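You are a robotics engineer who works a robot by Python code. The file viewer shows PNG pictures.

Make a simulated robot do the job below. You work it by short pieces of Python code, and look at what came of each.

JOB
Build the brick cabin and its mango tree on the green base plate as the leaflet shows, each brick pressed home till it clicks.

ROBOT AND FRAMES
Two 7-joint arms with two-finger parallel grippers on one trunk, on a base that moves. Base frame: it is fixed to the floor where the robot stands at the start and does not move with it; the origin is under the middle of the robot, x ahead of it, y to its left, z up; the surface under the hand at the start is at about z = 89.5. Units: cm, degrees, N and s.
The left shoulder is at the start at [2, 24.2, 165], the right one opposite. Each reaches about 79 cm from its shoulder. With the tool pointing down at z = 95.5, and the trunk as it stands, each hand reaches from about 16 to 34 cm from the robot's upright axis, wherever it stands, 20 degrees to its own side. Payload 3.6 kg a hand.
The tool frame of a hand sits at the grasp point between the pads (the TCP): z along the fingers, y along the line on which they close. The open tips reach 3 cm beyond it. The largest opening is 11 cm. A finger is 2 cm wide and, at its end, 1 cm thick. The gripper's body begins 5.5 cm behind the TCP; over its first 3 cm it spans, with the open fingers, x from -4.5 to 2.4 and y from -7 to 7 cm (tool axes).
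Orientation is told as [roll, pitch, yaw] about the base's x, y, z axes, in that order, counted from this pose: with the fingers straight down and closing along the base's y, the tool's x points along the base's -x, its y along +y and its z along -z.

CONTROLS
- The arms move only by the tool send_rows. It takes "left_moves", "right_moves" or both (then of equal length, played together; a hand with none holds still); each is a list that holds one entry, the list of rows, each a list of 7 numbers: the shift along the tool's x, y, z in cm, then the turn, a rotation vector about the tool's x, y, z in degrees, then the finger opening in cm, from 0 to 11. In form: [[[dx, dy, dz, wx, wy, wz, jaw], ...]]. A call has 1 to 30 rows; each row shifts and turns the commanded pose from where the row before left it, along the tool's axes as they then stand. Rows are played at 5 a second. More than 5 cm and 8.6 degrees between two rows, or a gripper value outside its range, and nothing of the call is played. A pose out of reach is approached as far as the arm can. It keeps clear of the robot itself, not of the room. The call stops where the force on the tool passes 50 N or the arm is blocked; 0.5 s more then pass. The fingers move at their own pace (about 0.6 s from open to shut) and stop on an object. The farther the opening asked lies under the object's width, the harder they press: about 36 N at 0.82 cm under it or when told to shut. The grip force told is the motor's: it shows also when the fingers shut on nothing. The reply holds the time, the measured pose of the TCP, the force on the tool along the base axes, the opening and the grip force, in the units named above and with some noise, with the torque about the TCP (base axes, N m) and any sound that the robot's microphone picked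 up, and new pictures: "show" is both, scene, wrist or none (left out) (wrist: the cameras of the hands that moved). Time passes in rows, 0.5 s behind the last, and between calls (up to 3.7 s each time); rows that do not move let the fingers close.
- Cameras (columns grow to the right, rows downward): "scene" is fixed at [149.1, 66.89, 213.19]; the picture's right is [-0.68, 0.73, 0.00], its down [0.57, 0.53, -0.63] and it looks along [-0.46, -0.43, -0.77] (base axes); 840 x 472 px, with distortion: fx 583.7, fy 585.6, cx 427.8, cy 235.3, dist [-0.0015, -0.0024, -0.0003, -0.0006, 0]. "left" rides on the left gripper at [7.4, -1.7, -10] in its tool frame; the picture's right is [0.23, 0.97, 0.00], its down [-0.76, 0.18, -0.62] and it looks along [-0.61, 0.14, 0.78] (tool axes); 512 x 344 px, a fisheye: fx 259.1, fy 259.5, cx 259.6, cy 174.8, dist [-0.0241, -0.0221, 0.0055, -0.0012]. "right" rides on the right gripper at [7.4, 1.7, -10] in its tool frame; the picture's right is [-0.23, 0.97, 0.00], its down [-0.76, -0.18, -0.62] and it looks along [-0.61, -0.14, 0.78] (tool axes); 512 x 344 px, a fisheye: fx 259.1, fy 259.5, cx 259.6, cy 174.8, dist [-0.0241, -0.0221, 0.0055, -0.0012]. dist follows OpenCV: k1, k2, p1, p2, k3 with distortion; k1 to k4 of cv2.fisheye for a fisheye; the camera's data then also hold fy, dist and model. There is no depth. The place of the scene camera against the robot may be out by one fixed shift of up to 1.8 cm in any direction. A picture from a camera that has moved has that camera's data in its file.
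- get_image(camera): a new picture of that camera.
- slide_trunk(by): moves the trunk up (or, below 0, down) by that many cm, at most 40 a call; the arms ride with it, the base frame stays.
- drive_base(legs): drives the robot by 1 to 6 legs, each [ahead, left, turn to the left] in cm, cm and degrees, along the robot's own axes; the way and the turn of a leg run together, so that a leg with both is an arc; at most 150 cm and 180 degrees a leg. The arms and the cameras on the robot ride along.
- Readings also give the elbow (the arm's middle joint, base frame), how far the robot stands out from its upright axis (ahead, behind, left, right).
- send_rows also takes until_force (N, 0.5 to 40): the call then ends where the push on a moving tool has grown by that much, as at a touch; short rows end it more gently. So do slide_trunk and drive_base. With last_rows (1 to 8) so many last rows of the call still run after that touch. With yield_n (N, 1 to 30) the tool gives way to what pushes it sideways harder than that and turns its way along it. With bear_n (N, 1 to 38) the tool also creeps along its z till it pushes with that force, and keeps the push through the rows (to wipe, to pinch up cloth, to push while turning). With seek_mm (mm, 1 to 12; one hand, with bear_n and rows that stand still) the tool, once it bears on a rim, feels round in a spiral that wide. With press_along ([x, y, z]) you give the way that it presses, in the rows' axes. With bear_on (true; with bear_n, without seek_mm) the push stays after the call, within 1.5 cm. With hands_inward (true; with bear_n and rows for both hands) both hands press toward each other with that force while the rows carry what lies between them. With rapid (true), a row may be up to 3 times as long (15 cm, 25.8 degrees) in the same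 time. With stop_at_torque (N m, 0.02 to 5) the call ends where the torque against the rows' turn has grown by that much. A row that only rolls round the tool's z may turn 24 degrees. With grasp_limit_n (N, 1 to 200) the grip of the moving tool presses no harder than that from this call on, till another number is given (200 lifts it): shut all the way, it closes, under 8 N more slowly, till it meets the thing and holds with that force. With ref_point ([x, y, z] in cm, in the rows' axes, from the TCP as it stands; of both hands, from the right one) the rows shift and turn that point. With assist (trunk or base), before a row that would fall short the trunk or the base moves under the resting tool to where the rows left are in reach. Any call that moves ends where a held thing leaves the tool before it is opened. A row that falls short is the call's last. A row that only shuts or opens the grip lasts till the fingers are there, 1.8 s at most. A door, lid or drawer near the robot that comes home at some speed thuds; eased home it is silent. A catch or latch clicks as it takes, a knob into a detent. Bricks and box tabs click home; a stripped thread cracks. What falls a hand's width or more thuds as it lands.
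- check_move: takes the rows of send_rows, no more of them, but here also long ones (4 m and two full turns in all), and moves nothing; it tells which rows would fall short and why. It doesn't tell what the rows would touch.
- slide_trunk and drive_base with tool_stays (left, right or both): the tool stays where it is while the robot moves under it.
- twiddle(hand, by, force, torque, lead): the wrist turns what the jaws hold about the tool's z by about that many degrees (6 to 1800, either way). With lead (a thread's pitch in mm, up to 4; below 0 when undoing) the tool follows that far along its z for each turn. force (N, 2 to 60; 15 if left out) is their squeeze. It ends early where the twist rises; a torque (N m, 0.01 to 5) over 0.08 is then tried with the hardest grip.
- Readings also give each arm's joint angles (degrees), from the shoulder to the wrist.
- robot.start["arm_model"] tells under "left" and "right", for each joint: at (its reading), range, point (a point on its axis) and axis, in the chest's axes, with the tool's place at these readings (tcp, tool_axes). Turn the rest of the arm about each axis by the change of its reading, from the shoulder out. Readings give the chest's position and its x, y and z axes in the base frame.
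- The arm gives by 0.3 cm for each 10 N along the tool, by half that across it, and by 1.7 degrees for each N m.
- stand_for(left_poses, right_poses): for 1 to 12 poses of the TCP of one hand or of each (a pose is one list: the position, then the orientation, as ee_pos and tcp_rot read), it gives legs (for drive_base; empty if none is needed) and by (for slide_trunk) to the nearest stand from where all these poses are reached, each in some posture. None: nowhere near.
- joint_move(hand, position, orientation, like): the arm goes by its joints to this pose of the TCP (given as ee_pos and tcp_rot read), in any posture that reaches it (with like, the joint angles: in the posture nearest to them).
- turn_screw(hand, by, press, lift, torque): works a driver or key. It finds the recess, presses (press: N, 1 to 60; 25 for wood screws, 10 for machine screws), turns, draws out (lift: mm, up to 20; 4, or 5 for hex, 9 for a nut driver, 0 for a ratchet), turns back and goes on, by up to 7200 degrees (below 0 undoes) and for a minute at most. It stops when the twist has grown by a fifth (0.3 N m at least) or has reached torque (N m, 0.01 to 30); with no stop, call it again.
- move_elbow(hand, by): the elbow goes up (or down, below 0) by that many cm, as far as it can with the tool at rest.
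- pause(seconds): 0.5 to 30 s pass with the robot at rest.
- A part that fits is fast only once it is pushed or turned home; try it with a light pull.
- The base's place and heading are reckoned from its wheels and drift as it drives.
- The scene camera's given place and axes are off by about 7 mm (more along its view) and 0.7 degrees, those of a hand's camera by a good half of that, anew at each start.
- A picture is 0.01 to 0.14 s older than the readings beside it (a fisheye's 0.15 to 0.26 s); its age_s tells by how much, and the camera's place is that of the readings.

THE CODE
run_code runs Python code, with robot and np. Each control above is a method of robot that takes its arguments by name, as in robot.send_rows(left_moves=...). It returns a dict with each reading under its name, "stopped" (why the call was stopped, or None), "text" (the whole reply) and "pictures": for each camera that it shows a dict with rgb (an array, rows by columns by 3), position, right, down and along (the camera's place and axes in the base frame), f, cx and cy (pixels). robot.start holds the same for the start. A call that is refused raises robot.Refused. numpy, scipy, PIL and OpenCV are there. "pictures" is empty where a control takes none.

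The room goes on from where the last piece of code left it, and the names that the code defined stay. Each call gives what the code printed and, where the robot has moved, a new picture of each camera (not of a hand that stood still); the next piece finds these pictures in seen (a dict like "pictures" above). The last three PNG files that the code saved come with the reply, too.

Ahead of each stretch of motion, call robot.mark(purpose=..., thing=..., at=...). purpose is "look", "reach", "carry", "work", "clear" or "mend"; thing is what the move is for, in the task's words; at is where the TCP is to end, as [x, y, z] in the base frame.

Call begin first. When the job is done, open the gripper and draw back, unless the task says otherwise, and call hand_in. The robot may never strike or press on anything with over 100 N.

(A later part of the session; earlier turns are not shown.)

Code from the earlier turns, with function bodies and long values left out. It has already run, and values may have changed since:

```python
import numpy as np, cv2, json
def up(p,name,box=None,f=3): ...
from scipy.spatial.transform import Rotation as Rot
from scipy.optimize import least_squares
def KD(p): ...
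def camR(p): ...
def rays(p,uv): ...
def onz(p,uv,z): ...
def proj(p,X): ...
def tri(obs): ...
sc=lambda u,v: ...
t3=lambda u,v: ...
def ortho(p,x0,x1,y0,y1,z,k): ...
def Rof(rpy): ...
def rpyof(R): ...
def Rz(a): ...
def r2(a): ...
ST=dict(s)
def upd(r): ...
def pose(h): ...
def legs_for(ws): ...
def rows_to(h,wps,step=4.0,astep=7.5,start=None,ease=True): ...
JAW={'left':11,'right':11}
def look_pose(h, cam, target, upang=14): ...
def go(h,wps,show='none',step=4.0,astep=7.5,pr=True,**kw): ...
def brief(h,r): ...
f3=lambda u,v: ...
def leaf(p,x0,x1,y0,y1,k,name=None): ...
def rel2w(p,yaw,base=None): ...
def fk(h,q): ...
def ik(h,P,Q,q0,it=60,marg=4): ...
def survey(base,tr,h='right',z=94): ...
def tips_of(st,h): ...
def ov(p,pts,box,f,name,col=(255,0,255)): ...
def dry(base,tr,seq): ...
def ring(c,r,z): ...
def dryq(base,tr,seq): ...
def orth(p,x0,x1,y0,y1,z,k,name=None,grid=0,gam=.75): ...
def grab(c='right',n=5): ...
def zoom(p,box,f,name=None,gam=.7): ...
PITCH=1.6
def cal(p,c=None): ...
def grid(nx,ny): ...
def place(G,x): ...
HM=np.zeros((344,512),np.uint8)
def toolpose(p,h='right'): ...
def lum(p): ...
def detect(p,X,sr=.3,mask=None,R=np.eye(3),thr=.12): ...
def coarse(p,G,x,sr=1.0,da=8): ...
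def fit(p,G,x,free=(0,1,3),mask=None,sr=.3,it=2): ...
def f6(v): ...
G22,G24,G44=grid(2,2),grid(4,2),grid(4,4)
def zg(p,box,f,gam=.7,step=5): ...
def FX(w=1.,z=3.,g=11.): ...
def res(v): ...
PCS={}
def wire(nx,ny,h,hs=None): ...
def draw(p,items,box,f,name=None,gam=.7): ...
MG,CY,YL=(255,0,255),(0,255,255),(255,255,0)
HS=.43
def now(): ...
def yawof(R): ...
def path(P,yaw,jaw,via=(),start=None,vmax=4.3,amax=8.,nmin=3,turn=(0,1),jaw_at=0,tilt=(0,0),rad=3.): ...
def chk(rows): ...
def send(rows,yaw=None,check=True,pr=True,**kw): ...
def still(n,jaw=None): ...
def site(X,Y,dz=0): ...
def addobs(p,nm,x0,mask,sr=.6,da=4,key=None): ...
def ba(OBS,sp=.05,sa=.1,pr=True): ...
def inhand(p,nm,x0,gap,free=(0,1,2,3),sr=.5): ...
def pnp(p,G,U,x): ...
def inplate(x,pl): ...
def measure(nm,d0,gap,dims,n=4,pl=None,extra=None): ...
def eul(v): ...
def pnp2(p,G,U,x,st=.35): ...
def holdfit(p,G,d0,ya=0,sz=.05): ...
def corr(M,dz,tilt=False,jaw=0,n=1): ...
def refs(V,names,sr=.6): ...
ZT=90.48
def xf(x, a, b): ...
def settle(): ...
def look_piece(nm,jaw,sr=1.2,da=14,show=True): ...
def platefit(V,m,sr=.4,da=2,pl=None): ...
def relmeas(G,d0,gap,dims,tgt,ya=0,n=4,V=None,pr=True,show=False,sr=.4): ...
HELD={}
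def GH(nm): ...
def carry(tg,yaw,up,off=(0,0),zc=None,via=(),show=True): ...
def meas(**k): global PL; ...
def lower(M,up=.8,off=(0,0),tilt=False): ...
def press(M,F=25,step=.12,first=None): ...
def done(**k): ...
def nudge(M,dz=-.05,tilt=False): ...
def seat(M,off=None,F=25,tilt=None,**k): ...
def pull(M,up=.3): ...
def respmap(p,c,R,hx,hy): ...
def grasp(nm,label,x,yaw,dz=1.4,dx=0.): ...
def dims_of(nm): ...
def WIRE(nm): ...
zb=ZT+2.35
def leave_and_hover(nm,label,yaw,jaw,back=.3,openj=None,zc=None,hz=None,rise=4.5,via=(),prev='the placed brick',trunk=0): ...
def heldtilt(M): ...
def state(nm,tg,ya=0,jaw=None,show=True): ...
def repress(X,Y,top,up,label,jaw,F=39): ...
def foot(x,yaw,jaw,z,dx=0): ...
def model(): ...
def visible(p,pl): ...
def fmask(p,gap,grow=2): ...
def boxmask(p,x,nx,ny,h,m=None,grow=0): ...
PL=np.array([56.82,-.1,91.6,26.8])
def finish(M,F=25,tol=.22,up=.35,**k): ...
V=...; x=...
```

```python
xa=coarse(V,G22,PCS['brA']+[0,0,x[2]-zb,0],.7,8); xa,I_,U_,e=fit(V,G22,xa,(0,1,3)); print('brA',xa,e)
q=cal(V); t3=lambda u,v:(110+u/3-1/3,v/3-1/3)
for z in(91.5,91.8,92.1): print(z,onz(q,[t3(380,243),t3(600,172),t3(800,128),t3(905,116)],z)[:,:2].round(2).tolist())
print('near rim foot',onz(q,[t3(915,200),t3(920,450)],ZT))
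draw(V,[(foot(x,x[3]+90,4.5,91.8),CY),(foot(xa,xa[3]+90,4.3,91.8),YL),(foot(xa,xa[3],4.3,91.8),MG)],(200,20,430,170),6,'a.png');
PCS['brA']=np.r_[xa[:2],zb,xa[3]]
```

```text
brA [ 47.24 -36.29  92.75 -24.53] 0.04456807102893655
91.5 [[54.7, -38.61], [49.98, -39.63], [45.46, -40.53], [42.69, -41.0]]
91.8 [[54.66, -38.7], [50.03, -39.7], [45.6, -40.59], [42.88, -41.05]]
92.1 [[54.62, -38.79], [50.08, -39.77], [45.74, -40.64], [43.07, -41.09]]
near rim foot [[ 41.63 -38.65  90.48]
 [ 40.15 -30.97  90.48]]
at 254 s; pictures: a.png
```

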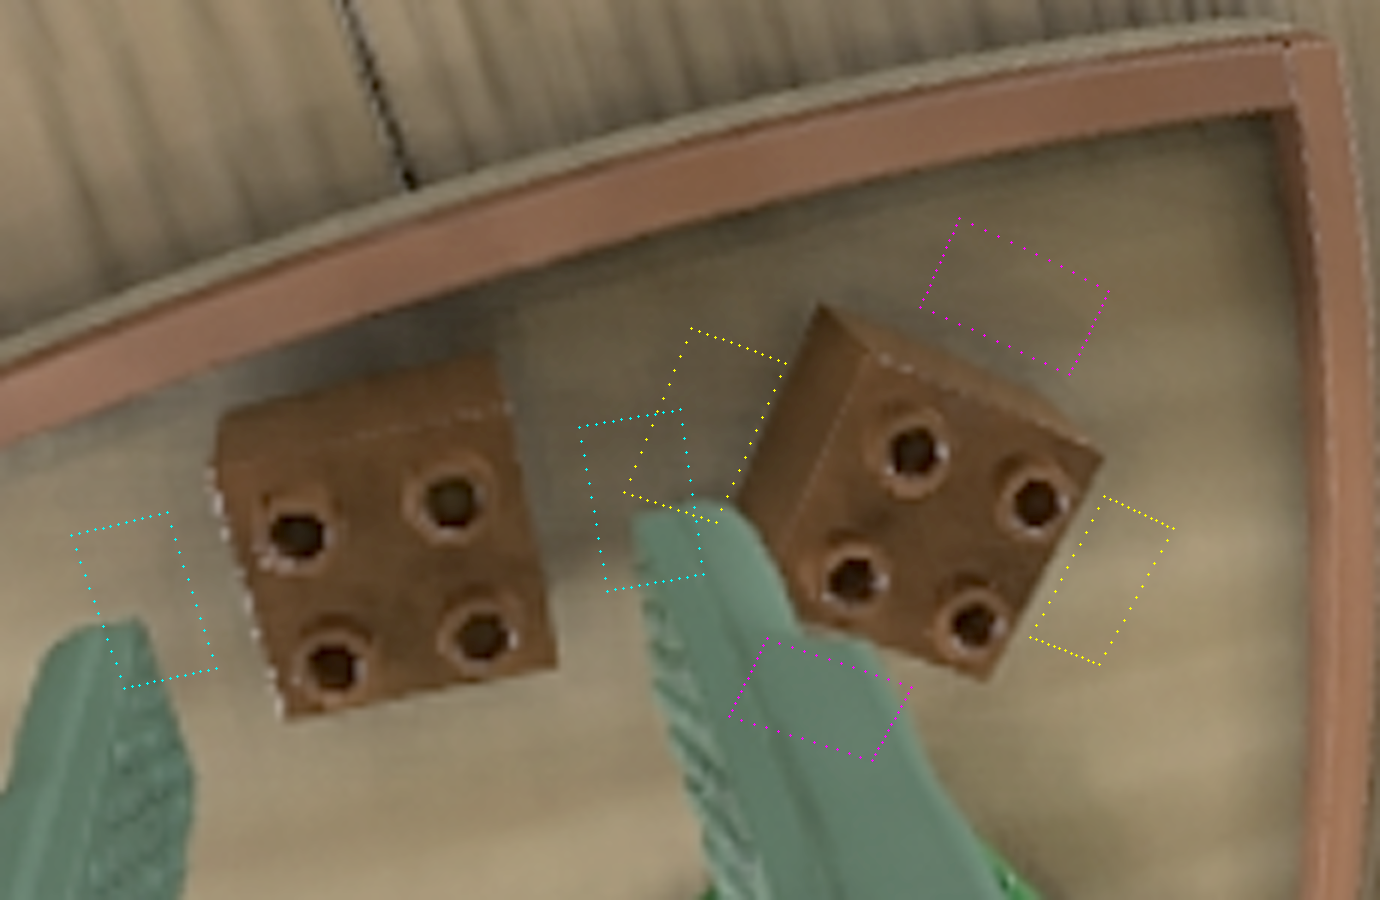

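```python
def clearance(rows,start=None,held=True,skip=0):
    P,R=now() if start is None else start; _,boxes=model(); out=[]
    lo=np.array([b[0] for b in boxes]); hi=np.array([b[1] for b in boxes])+[0,0,HS]
    for r in rows:
        g=(HELD['gap'] if r[6]==0 else r[6])/2
        pts=[[a,s_*(g+t),z] for a in(-1.1,0,1.1) for s_ in(-1,1) for z in(3.27,2,.5,-1,-3) for t in(0,1.05 if z>0 else 1.7)]+[[a,b,-5.5] for a in(-4.5,-1,2.4) for b in np.linspace(-7,7,9)]+[[a,b,-8] for a in(5.5,9) for b in(0,3.5)]
        if held and r[6]==0:
            nx,ny,h=dims_of(HELD['nm']); w=np.array([[a*nx*.8,b*ny*.8,0] for a in(-1,-.5,0,.5,1) for b in(-1,-.5,0,.5,1)])@Rz(HELD['ya']).T
            pts+=list(w+HELD['d']+[0,0,h+HS])
        pts=np.array(pts); m=9
        for f in(.5,1):
            Q=R@Rot.from_rotvec(np.array(r[3:6])*f,degrees=True).as_matrix(); W=(pts@Q.T+P+R@r[:3]*f-PL[:3])@Rz(PL[3])
            m=min(m,np.linalg.norm(np.maximum(0,np.maximum(lo[None]-W[:,None],W[:,None]-hi[None])),axis=2).min())
        P=P+R@r[:3]; R=Q; out.append(round(float(m),1))
    return out
def carry(tg,yaw,up,off=(0,0),zc=None,via=(),show=True):
    P,R=now(); nm=HELD['nm']; Q=Rof([0,0,yaw]); T=site(tg[0],tg[1],tg[2])-Q@HELD['d']
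    H=T+Rz(PL[3])@[off[0],off[1],up]; zc=max(P[2]+4,H[2]+1.2) if zc is None else zc
    rows=path(H,yaw,0,via=[[P[0],P[1],zc],*[[v[0],v[1],zc] for v in via],[H[0],H[1],zc]],turn=(2.5,.93),rad=2.2)
    c=clearance(rows); print('clearance',c)
    if min(c[:-3])<1.0 or min(c)<.3: raise RuntimeError('too close')
    robot.mark(purpose='carry',thing=HELD['label'],at=T.tolist())
    send(rows,yaw=yaw); settle(); HELD['tg']=tg
    return meas(show=show,sr=.7)
grasp('brB','the second brown trunk brick (step 7)',x,x[3]+90,dz=1.35)
if HELD['ok']:
    M=carry((8,3,3.84,90),PL[3]+90,1.1,via=[(63,-5)])
    if M['e']<.25 and M['n']>=8 and np.hypot(*M['err'][:2])<.7: M=seat(M,F=30)
```

```text
t 255.9 pos [53.14, -36.12, 94.05] rot [0.2, 0.0, 94.9] F [1.0, -0.2, -0.1] M [-0.01, -0.02, -0.02] gap 3.07 grip 35.9 elb [25.21, -31.53, 117.75] stop None {"right joints allow a turn about the tool's z of": [340.0, -110.0]}
held [ 0.05 -0.02  1.27 -0.08] 4 0.33 ya -90
clearance [9.0, 9.0, 9.0, 9.0, 9.0, 9.0, 9.0, 7.4, 5.0, 3.0, 1.9, 1.7, 0.7]
t 258.9 pos [61.26, 1.94, 97.72] rot [-0.1, 0.0, 116.0] F [-0.4, 0.2, -0.5] M [-0.01, -0.01, 0.03] gap 3.07 grip 35.6 elb [44.25, -20.87, 112.0] stop None {"right joints allow a turn about the tool's z of": [150.0, -170.0]}
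d [ 0.07 -0.03  1.2   0.21] 4 0.21 | plate [57.23 -0.13 91.57 -0.34  0.2  26.23] 32 0.28 | ERR [0.006, -0.195, 1.242] tilt,yaw [-0.18 -0.29  0.01]
at 259 s; pictures: scene, right, a.png
```

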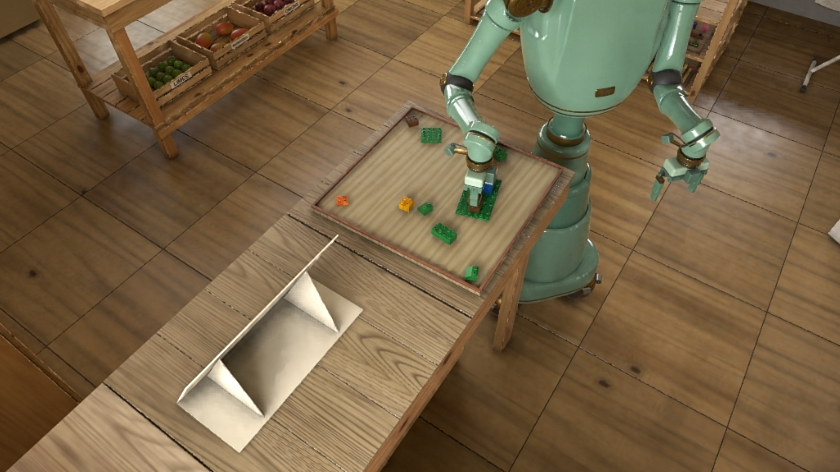

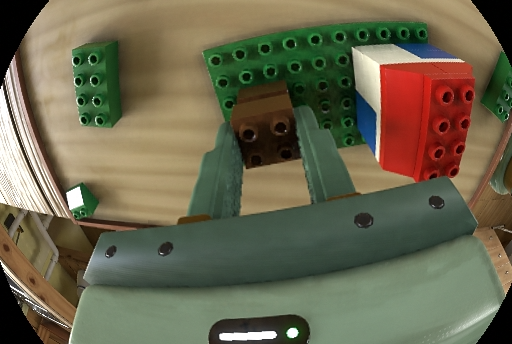

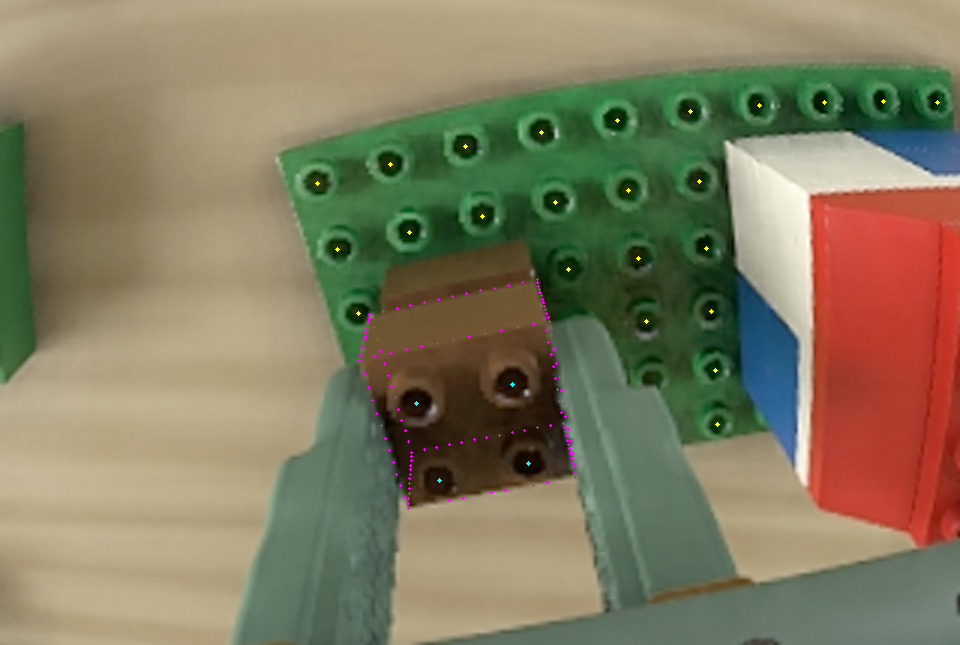

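```python
_vis=visible
def visible(p,pl):
    G=_vis(p,pl); return G[~((G[:,2]>1)&(G[:,0]<0))]
M=meas(V=M['V'])
V=M['V']; w=M['w']; Rp=M['Rp']
x0=np.r_[Rp@[(2-5)*PITCH,0,7.04]+w[:3],w[5]+90]; xr,I_,U_,e=fit(V,G24,x0,(0,1,2,3),HM,.35,3); print('ridge',Rp.T@(xr[:3]-w[:3])-[(2-5)*PITCH,0,7.04],xr[3]-w[5]-90,len(I_),e)
zoom(V,(330,15,490,190),6,'a.png');
```

```text
d [ 0.07 -0.03  1.2   0.21] 4 0.21 | plate [57.22 -0.12 91.52  0.28 -0.02 26.21] 23 0.18 | ERR [0.021, -0.176, 1.271] tilt,yaw [0.04 0.33 0.03]
ridge [0.02 0.07 0.06] 0.09121815468755301 8 0.17783763701472682
at 259 s; pictures: a.png
```

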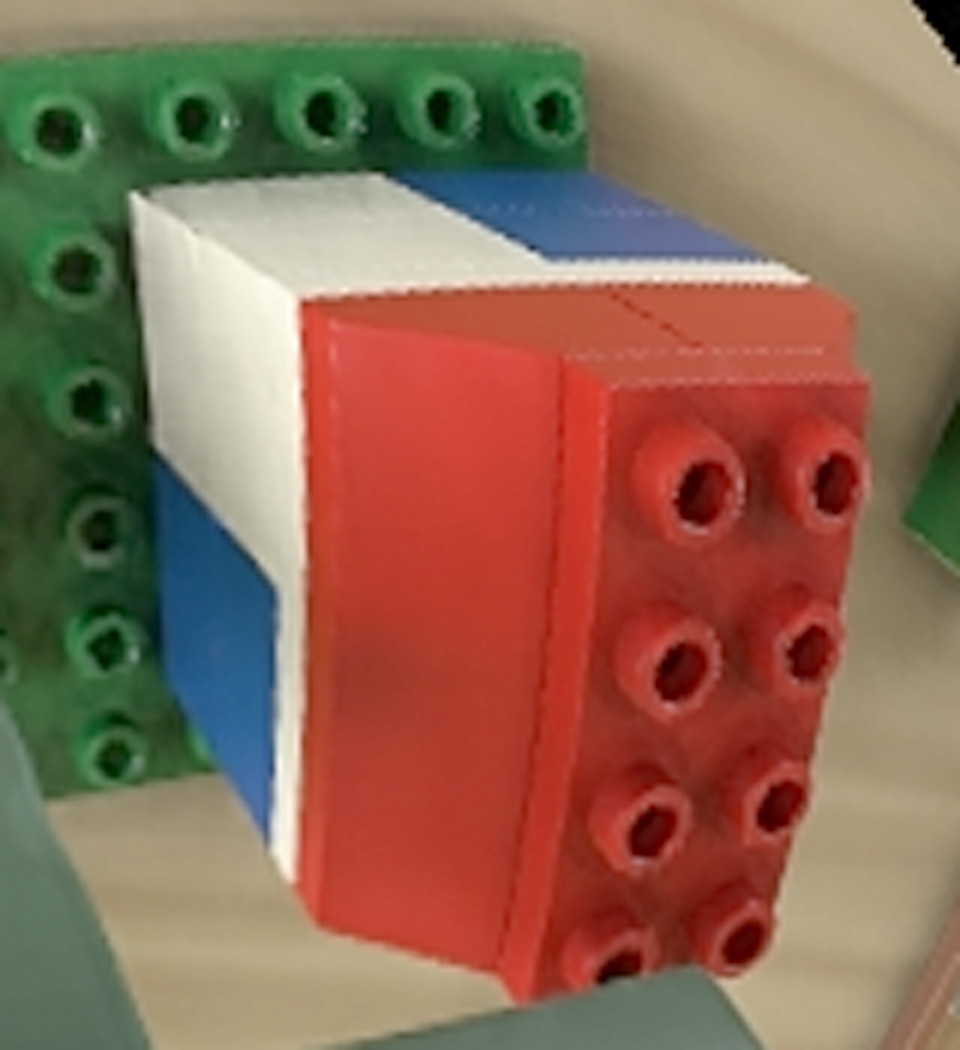

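```python
HELD['d']=np.array([.05,-.03,1.24]); M=meas(V=M['V'],pr=False)
M=seat(M,F=30)
```

```text
d [ 0.09 -0.02  1.18  0.25] 4 0.21 | plate [57.24 -0.04 91.59  0.47 -0.1  26.19] 23 0.15 | ERR [0.044, -0.042, 0.759] tilt,yaw [0.02 0.43 0.07]
press: heard click | stop stopped in row 17 (right hand): th F [1.7, 0.3, 3.7] pos [61.21, 2.07, 96.48] gap 3.07
d [ 0.06 -0.03  1.21  0.26] 4 0.22 | plate [57.12 -0.11 91.53  0.29  0.01 26.33] 23 0.18 | ERR [0.004, 0.031, -0.015] tilt,yaw [-0.08  0.35  0.02]
pull: F [0.42, 0.09, -0.53] None None [61.09, 2.05, 96.77]
d [ 0.07 -0.03  1.2   0.25] 4 0.23 | plate [57.18 -0.09 91.73  0.19 -0.16 26.25] 22 0.18 | ERR [-0.003, 0.021, 0.006] tilt,yaw [-0.03  0.26  0.02]
holds True rose 0.22
{'X': 8, 'Y': 3, 'nx': 2, 'ny': 2, 'h': 1.92, 'top': 3.84}
at 265 s; pictures: scene, right
```

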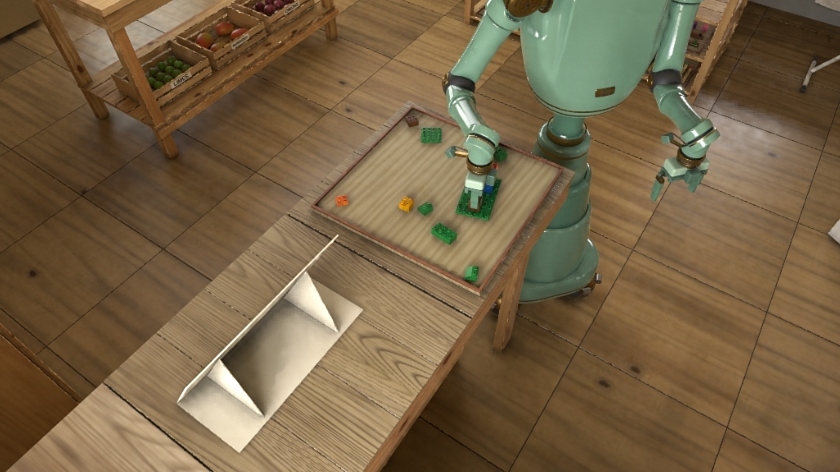

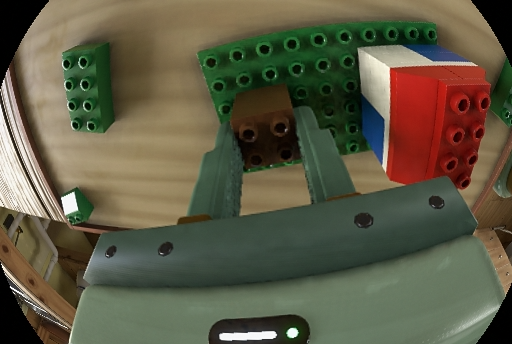

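```python
def leave_and_hover(nm,label,yaw,jaw,back=.3,openj=None,zc=None,hz=None,rise=4.5,via=(),prev='the placed brick',trunk=0,dry=False,sr=1.2):
    P,R=now(); x=PCS[nm]; hz=x[2]+4.4 if hz is None else hz; hz-=trunk
    openj=ST['right_finger_gap']+1.6 if openj is None else openj
    Pd=P-[0,0,back]; zc=max(Pd[2]+rise,hz+.5) if zc is None else zc
    keep=JAW['right']; JAW['right']=openj; ze=max(hz+.5,min(zc,hz+3.5))
    b=path([x[0],x[1],hz],yaw,jaw,via=[[P[0],P[1],zc],*[[v[0],v[1],zc] for v in via],[x[0],x[1],ze]],start=(Pd,R),turn=(zc-Pd[2]-1.5,.95),jaw_at=zc-Pd[2]-1,rad=2.2); JAW['right']=keep
    a=[[0,0,back,0,0,0,keep]]+still(1,openj)
    PL[2]=91.55; c=clearance(b,start=(Pd,R),held=False); t=chk(a+b); print('clearance',c,t)
    if dry: return
    if not t.startswith('every') or min(c)<.45 or min(c[3:])<.9: raise RuntimeError('no go')
    robot.mark(purpose='clear',thing=prev,at=Pd.tolist()); send(a,check=False,pr=False)
    robot.mark(purpose='reach',thing=label,at=[x[0],x[1],hz+trunk-3]); send(b,yaw=yaw,check=False)
    if trunk: r=upd(robot.slide_trunk(by=trunk)); brief('right',r)
    settle()
    return look_piece(nm,jaw,sr=sr)
V,x,n,e=leave_and_hover('brA','the third brown trunk brick (step 7)',65.5,4.5,back=.25,prev='the second brown brick',rise=4.5,via=[(62,-6)])
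```

```text
clearance [0.7, 1.0, 1.6, 2.4, 4.9, 7.3, 9.0, 9.0, 9.0, 9.0, 9.0, 9.0, 9.0] every row is in reach
t 269.3 pos [46.85, -36.05, 97.1] rot [0.2, 0.0, 65.1] F [-0.6, 0.1, 0.3] M [-0.02, 0.0, -0.03] gap 4.46 grip 0.2 elb [18.76, -29.54, 118.86] stop None {"right joints allow a turn about the tool's z of": [50.0, -130.0]}
brA [ 47.21 -36.28  93.   -24.56] 4 0.14 moved [-0.04  0.01  0.17 -0.03] in tool [-0.07 -0.26  4.2 ]
at 270 s; pictures: scene, right, a.png
```

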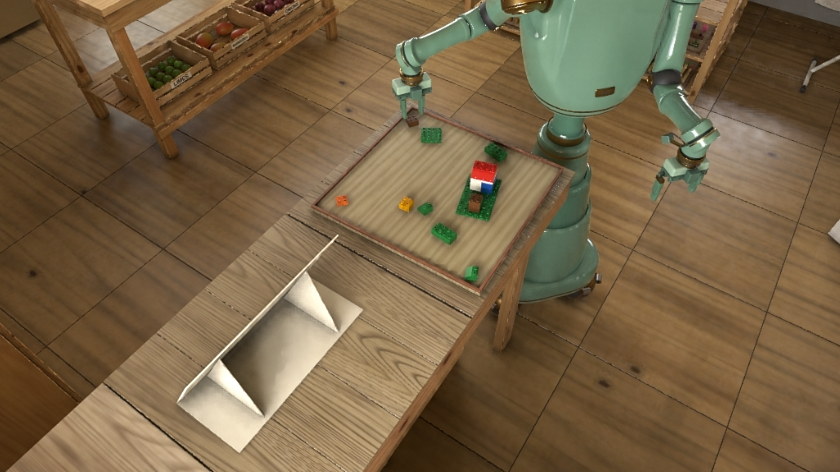

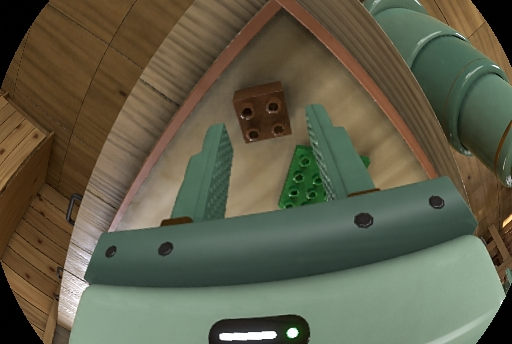

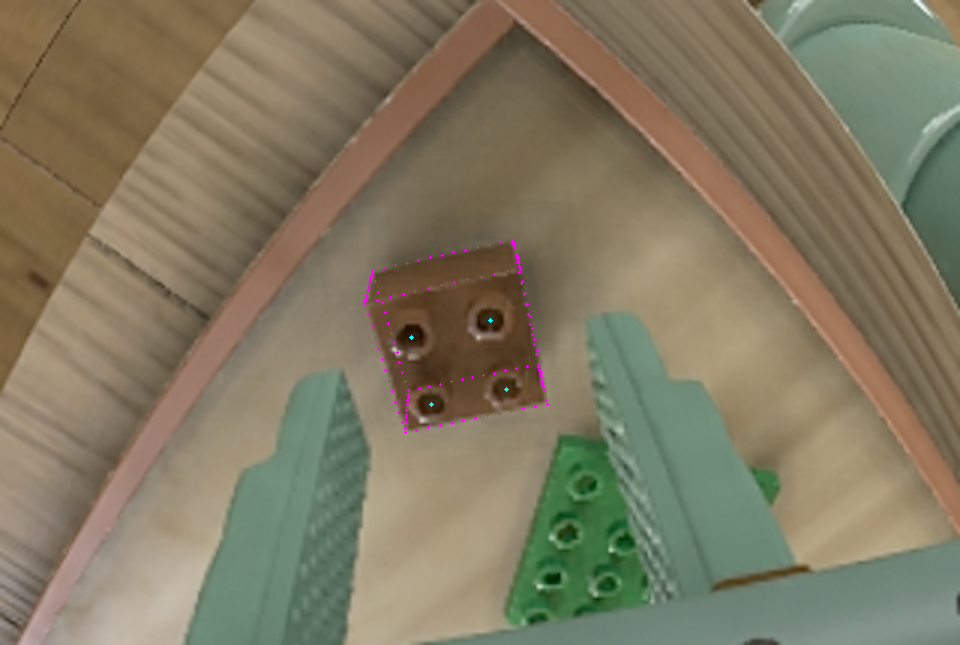

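```python
x[2]=92.88
grasp('brA','the third brown trunk brick (step 7)',x,x[3]+90,dz=1.35)
if HELD['ok']:
    M=carry((8,3,5.76,90),PL[3]+90,1.05,via=[(63,-5)])
    if M['e']<.25 and M['n']>=8 and np.hypot(*M['err'][:2])<.7: M=seat(M,F=30)
```

```text
t 271.4 pos [47.12, -36.17, 94.16] rot [-0.5, -0.1, 65.7] F [-0.1, -0.4, 0.0] M [-0.01, 0.02, -0.03] gap 3.07 grip 35.9 elb [19.46, -28.34, 117.56] stop None {"right joints allow a turn about the tool's z of": [20.0, -130.0]}
held [-0.05 -0.04  1.33 -0.18] 4 0.22 ya -90
clearance [9.0, 9.0, 9.0, 9.0, 9.0, 9.0, 9.0, 9.0, 6.7, 4.4, 3.1, 1.8, 1.6, 0.6]
t 274.7 pos [61.56, 1.98, 99.85] rot [0.0, -0.1, 116.0] F [0.3, 0.0, -1.0] M [0.03, 0.01, 0.0] gap 3.07 grip 36.0 elb [46.3, -22.11, 113.44] stop None {"right joints allow a turn about the tool's z of": [200.0, -170.0]}
d [-0.08 -0.04  1.38 -0.08] 4 0.17 | plate [57.03 -0.11 91.45  0.31  0.14 26.18] 22 0.18 | ERR [0.323, -0.045, 1.193] tilt,yaw [-0.07  0.31 -0.25]
d [-0.08 -0.04  1.36 -0.1 ] 4 0.18 | plate [57.06 -0.12 91.39  0.23  0.02 26.27] 22 0.15 | ERR [0.027, -0.059, 0.769] tilt,yaw [-0.05  0.14 -0.34]
press: heard click | stop stopped in row 16 (right hand): th F [1.5, 0.4, 2.8] pos [61.26, 2.08, 98.57] gap 3.07
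d [-0.07 -0.03  1.36 -0.09] 4 0.18 | plate [57.3  -0.11 91.5   0.28 -0.06 26.21] 23 0.21 | ERR [0.021, 0.015, 0.04] tilt,yaw [-0.1   0.13  0.13]
pull: F [-0.49, -0.42, -1.15] None None [61.18, 1.93, 98.83]
d [-0.08 -0.04  1.37 -0.07] 4 0.16 | plate [57.15 -0.16 91.77  0.21 -0.1  26.32] 23 0.19 | ERR [0.025, 0.024, 0.021] tilt,yaw [0.05 0.15 0.16]
holds True rose 0.26
{'X': 8, 'Y': 3, 'nx': 2, 'ny': 2, 'h': 1.92, 'top': 5.76}
at 281 s; pictures: scene, right, a.png
```

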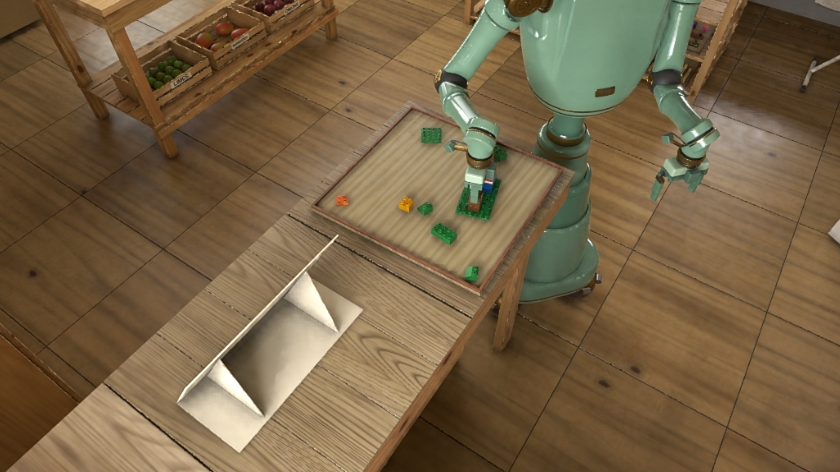

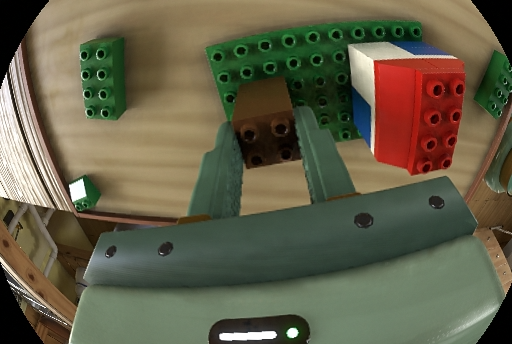

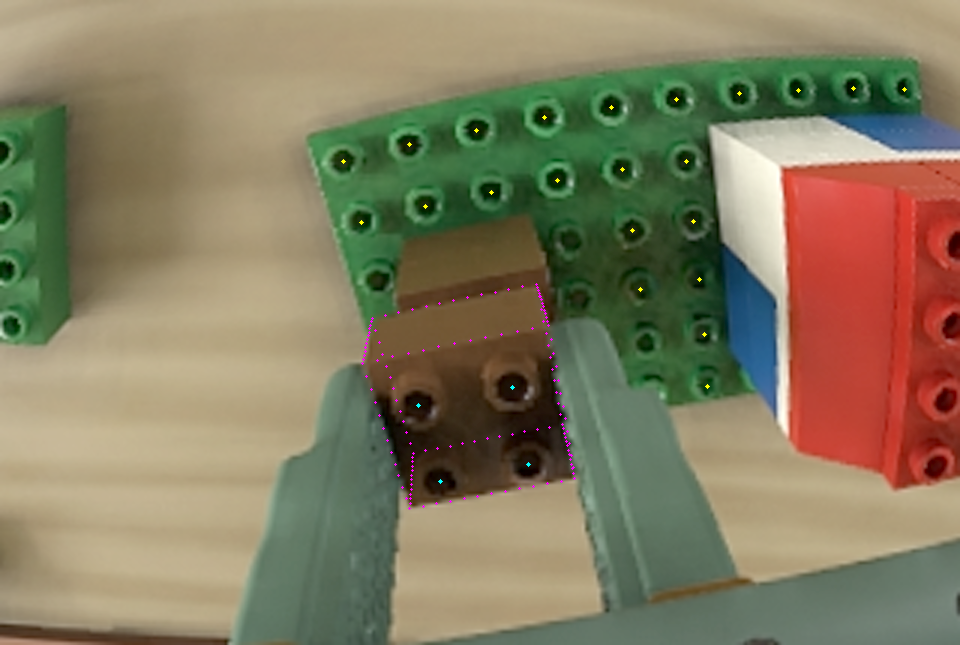

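```python
V,x,n,e=leave_and_hover('g44','the green 4x4 plate (step 8)',131.7,8.3,back=.27,prev='the third brown brick',rise=4.0,via=[(61.5,-6)],hz=96.3)
```

```text
clearance [0.7, 0.9, 1.3, 2.5, 5.1, 6.5, 7.9, 9.0, 9.0, 9.0, 9.0, 9.0] every row is in reach
t 284.3 pos [47.1, -27.62, 96.09] rot [0.1, 0.0, 131.7] F [0.2, -0.1, -0.8] M [0.02, 0.01, 0.02] gap 8.27 grip 0.0 elb [18.58, -29.09, 119.05] stop None {"right joints allow a turn about the tool's z of": [20.0, -80.0]}
g44 [ 47.44 -27.6   91.49  42.08] 16 0.15 moved [ 0.15  0.23 -0.06  0.27] in tool [-0.01 -0.07  4.68]
at 285 s; pictures: scene, right, a.png
```

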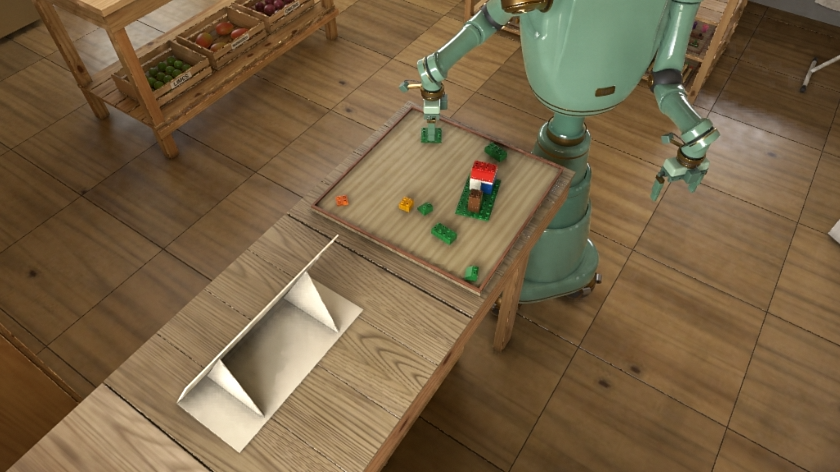

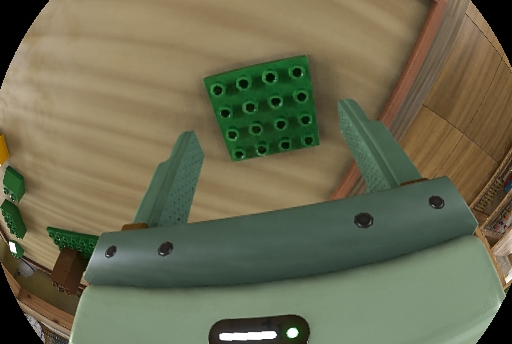

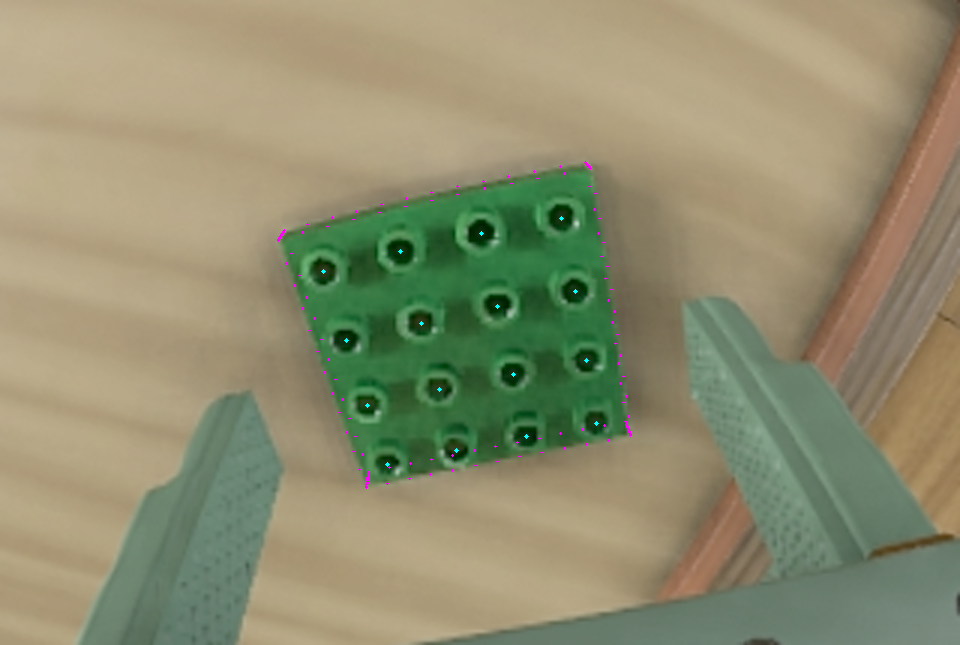

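```python
grasp('g44','the green 4x4 plate (step 8)',x,x[3]+90,dz=2.28)
if HELD['ok']:
    M=carry((8,3,6.4,90),PL[3]+90,1.05,via=[(63,-5)])
```

```text
t 286.8 pos [47.12, -27.81, 93.81] rot [0.1, 0.0, 132.2] F [-0.2, -0.7, 0.4] M [0.02, -0.05, -0.02] gap 6.28 grip 36.5 elb [18.76, -27.83, 118.41] stop None {"right joints allow a turn about the tool's z of": [0.0, -80.0]}
held [-0.12 -0.03  2.31  0.16] 16 0.23 ya -90
clearance [9.0, 9.0, 9.0, 9.0, 9.0, 6.6, 4.8, 3.1, 2.1, 1.8, 1.6, 0.6]
t 289.6 pos [61.24, 1.71, 101.62] rot [-0.2, -0.4, 116.2] F [0.1, -0.2, 0.1] M [0.0, -0.01, 0.0] gap 6.28 grip 35.8 elb [48.42, -23.58, 114.75] stop None {"right joints allow a turn about the tool's z of": [170.0, -170.0]}
d [-0.12 -0.03  2.3   0.1 ] 16 0.21 | plate [57.18 -0.33 91.44 -0.53  0.04 26.43] 18 0.13 | ERR [-0.082, -0.113, 1.502] tilt,yaw [-0.19 -0.85 -0.09]
at 290 s; pictures: scene, right, a.png
```

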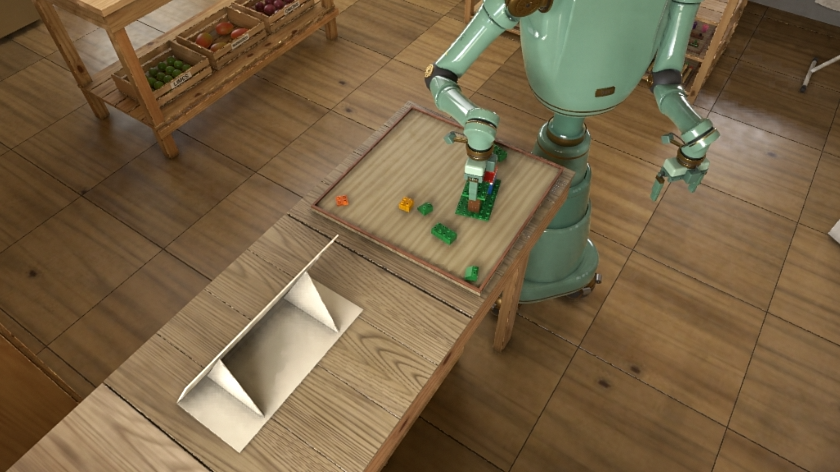

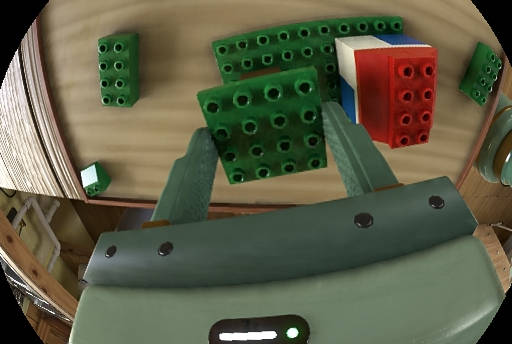

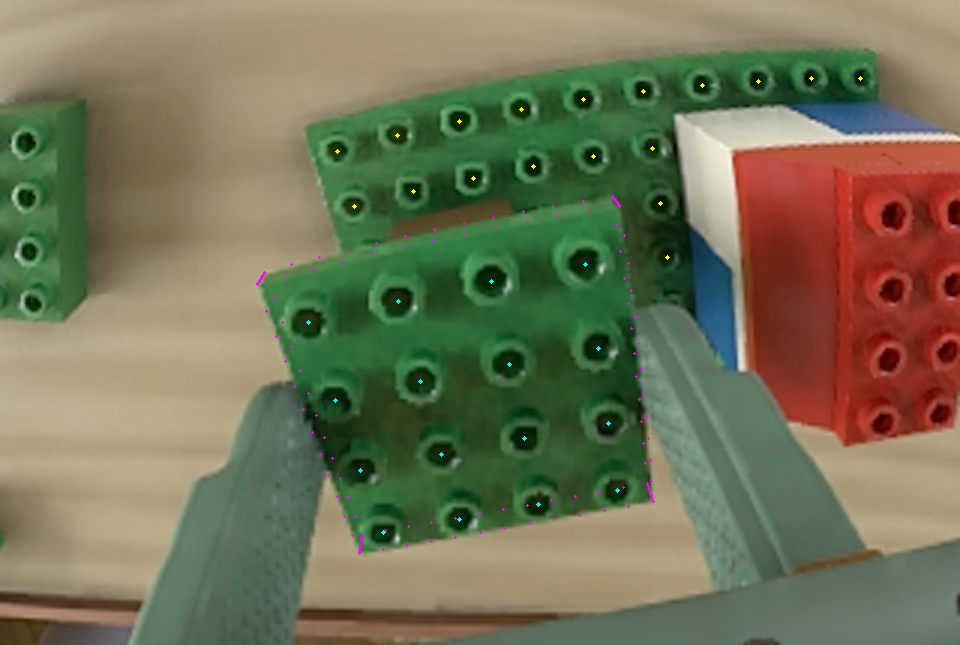

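```python
TP=[.12,np.array([.05,-.05])]
def pnp2(p,G,U,x):
    q=cal(p); f=lambda v:np.r_[(proj(q,G@eul(v[3:]).T+v[:3])-U).ravel()/.15,(v[3:5]-TP[1])/TP[0]]
    o=least_squares(f,np.r_[x[:3],0,0,x[3]],loss='linear'); return o.x,np.sqrt(np.mean(o.fun[:-2]**2))*.15
RIDGE=[False]
def visible(p,pl):
    G=_vis(p,pl); c=(G[:,2]>1)&(G[:,0]<0)
    if RIDGE[0]: G[c,2]+=.04; return G
    return G[~c]
for rg in(False,True):
    for st in(.1,.35):
        RIDGE[0]=rg; TP[0]=st; print(rg,st,end=' '); N=meas(V=M['V'])
```

```text
False 0.1 d [-0.12 -0.03  2.3   0.1 ] 16 0.21 | plate [57.18 -0.33 91.47 -0.04 -0.02 26.41] 18 0.14 | ERR [-0.076, -0.054, 1.475] tilt,yaw [-0.14 -0.36 -0.07]
False 0.35 d [-0.12 -0.03  2.3   0.1 ] 16 0.21 | plate [57.17 -0.33 91.44 -0.56  0.03 26.42] 18 0.13 | ERR [-0.082, -0.117, 1.506] tilt,yaw [-0.18 -0.88 -0.09]
True 0.1 d [-0.12 -0.03  2.3   0.1 ] 16 0.21 | plate [57.18 -0.33 91.5  -0.25  0.13 26.37] 25 0.14 | ERR [-0.102, -0.074, 1.451] tilt,yaw [-0.29 -0.57 -0.03]
True 0.35 d [-0.12 -0.03  2.3   0.1 ] 16 0.21 | plate [57.18 -0.33 91.5  -0.33  0.18 26.43] 25 0.14 | ERR [-0.104, -0.086, 1.458] tilt,yaw [-0.34 -0.65 -0.09]
at 290 s; pictures: none, as the robot has not moved
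```

```python
RIDGE[0]=True; TP[0]=.13
M=meas(V=M['V'],pr=False)
M=nudge(M,dz=-.68,tilt=True)
M=seat(M,F=30)
```

```text
d [-0.12 -0.03  2.3   0.1 ] 16 0.22 | plate [57.17 -0.27 91.51 -0.34  0.14 26.38] 26 0.16 | ERR [0.004, -0.037, 0.733] tilt,yaw [ 0.04  0.01 -0.07]
press: heard None | stop stopped in row 13 (right hand): th F [0.3, 0.3, 3.1] pos [61.36, 1.98, 100.52] gap 6.28
d [-0.13 -0.04  2.31  0.07] 16 0.23 | plate [57.2  -0.16 91.53 -0.25  0.06 26.44] 26 0.19 | ERR [0.118, 0.049, 0.448] tilt,yaw [ 0.05 -0.   -0.08]
NOT HOME
at 294 s; pictures: scene, right
```

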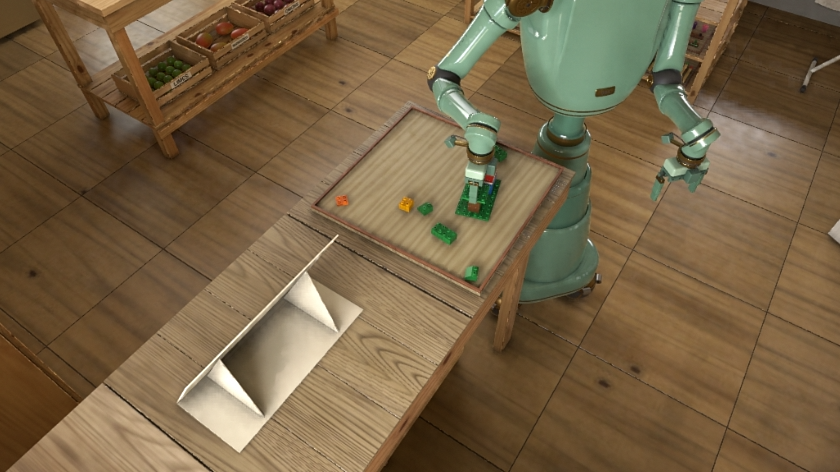

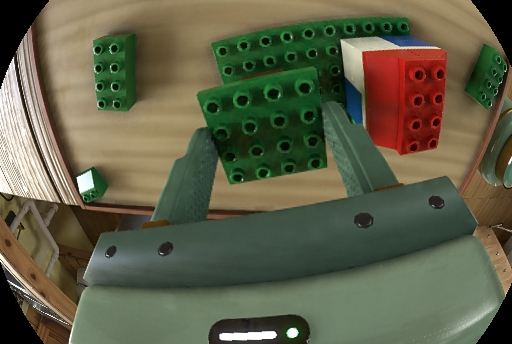

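```python
robot.mark(purpose='mend',thing='align the green 4x4 plate over the trunk',at=(M['P']+[0,0,.2]).tolist())
rows=[[0,0,-.3,0,0,0,0]]+corr(M,0)
send(rows,check=False,pr=False); settle(); M=meas()
```

```text
d [-0.13 -0.04  2.31  0.08] 16 0.23 | plate [57.09 -0.3  91.59 -0.15  0.13 26.49] 26 0.15 | ERR [-0.086, 0.016, 0.634] tilt,yaw [ 0.    0.07 -0.06]
at 296 s; pictures: scene
```

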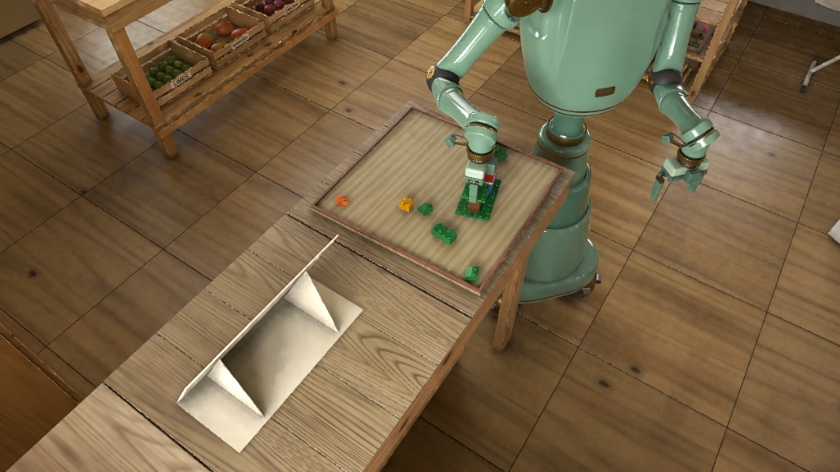

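```python
def press(M,F=25,step=.12,first=None,gain=.8):
    z=M['err'][2]; robot.mark(purpose='work',thing='press '+HELD['label']+' home',at=(M['P']-[0,0,z]).tolist())
    d0=max(0,z-.52) if first is None else first
    n=int(np.ceil((z-d0+F/27+.25)/step)); N=dict(M); N['err']=M['err']*[gain,gain,1]
    r=send(corr(N,-d0)+[[0,0,.22,0,0,0,0]]+[[0,0,step,0,0,0,0]]*(n-1),check=False,until_force=F,pr=False)
    print('press: heard',r.get('heard'),'| stop',(r['stopped'] or '')[:34],'F',r['right_force'],'pos',r['right_ee_pos'],'gap',r['right_finger_gap'])
    M=meas(); M['heard']=r.get('heard'); return M
M=finish(M,F=30)
```

```text
press: heard click | stop stopped in row 15 (right hand): th F [1.4, 0.3, 3.4] pos [61.39, 1.98, 100.23] gap 6.28
d [-0.13 -0.04  2.29  0.01] 16 0.23 | plate [57.25 -0.06 91.47 -0.21  0.23 26.23] 26 0.18 | ERR [0.018, -0.009, 0.04] tilt,yaw [-0.18  0.1  -0.01]
pull: F [0.17, 0.05, -1.37] None None [61.09, 1.88, 100.26]
d [-0.13 -0.04  2.29  0.02] 16 0.26 | plate [57.05 -0.16 91.65 -0.16 -0.32 26.21] 26 0.17 | ERR [0.009, -0.011, 0.063] tilt,yaw [ 0.39  0.07 -0.06]
holds True rose 0.25
{'X': 8, 'Y': 3, 'nx': 4, 'ny': 4, 'h': 0.64, 'top': 6.4}
at 301 s; pictures: scene, right
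```

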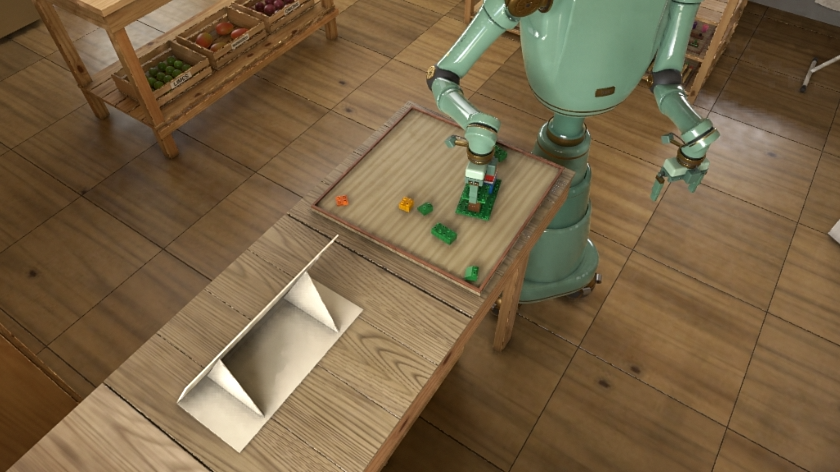

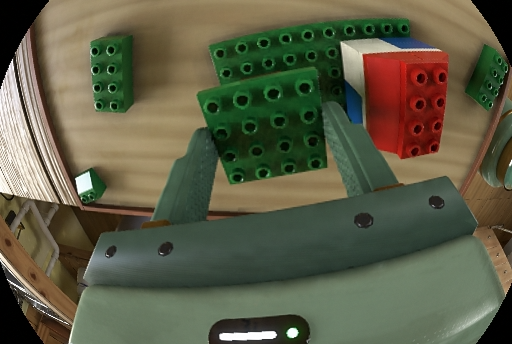

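```python
V,x,n,e=leave_and_hover('g24b','the first green 2x4 brick (step 9)',183.9,8.3,back=.28,prev='the green 4x4 plate',rise=3.6,openj=7.7)
```

```text
clearance [0.6, 0.7, 1.6, 1.8, 1.4, 1.2, 1.9, 3.5, 5.6, 7.3, 6.8, 6.4] every row is in reach
t 303.9 pos [74.15, 2.19, 97.45] rot [-0.1, -0.3, -176.0] F [-0.3, -0.5, 0.0] M [-0.01, 0.0, -0.01] gap 8.27 grip 0.0 elb [52.48, -16.83, 115.06] stop None {"right joints allow a turn about the tool's z of": [360.0, -70.0]}
g24b [74.3   2.26 92.79 94.49] 8 0.11 moved [ 0.04  0.29 -0.04  0.58] in tool [ 0.02 -0.1   4.63]
at 304 s; pictures: scene, right, a.png
```

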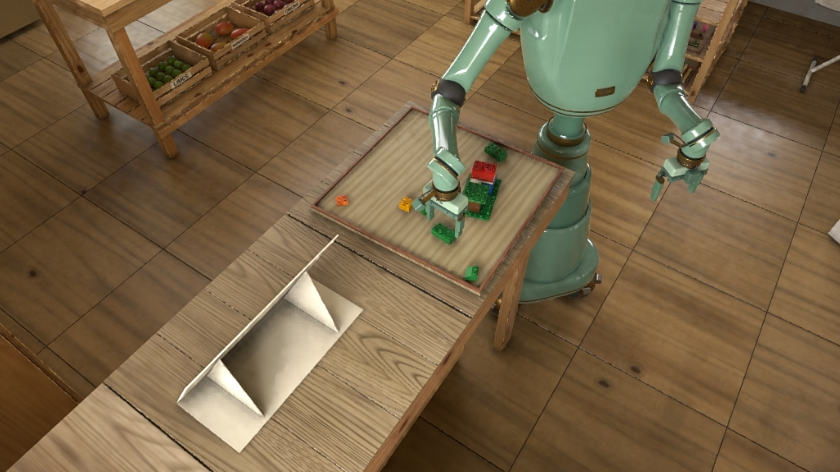

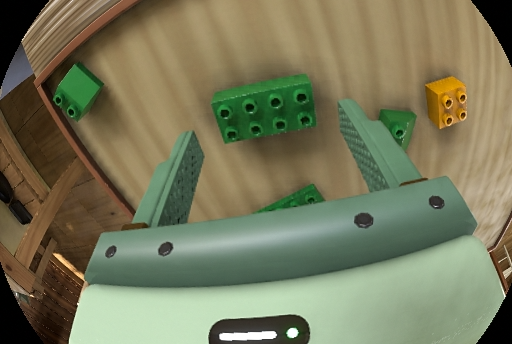

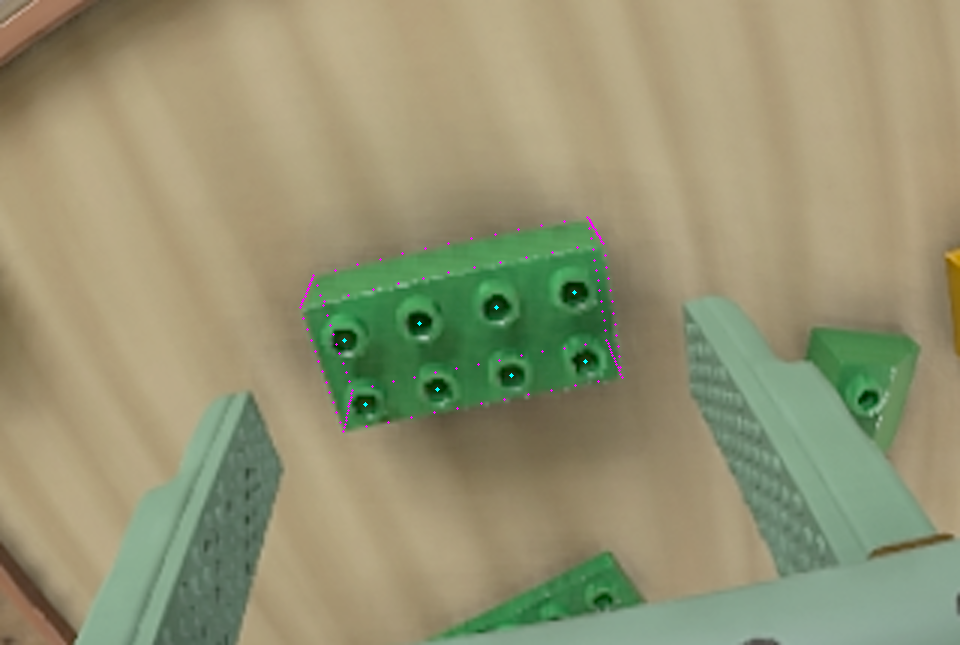

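```python
grasp('g24b','the first green 2x4 brick (step 9)',x,x[3]+90,dz=1.3,dx=-.3)
if HELD['ok']:
    M=carry((8,4,8.32,90),PL[3]+90,1.05)
```

```text
t 306.6 pos [74.34, 2.13, 94.04] rot [0.1, 0.2, -175.5] F [-0.8, 0.9, 0.2] M [0.02, -0.01, 0.01] gap 6.25 grip 35.5 elb [52.09, -16.33, 114.85] stop None {"right joints allow a turn about the tool's z of": [360.0, -70.0]}
held [-0.34 -0.03  1.28 -0.01] 8 0.19 ya -90
clearance [5.1, 5.7, 6.8, 6.7, 6.0, 4.1, 2.3, 1.8, 1.8, 1.8, 1.8, 1.2, 0.6]
t 309.6 pos [60.42, 2.93, 102.05] rot [0.2, 0.2, 116.0] F [-0.7, 0.5, -0.4] M [-0.01, 0.02, -0.02] gap 6.25 grip 36.3 elb [49.2, -23.01, 115.17] stop None {"right joints allow a turn about the tool's z of": [160.0, -170.0]}
d [-0.41 -0.04  1.32 -0.17] 8 0.24 | plate [56.99 -0.17 91.53 -0.2   0.46 26.58] 29 0.14 | ERR [-0.233, 0.032, 0.976] tilt,yaw [-0.07  0.09 -0.52]
at 310 s; pictures: scene, right, a.png
```

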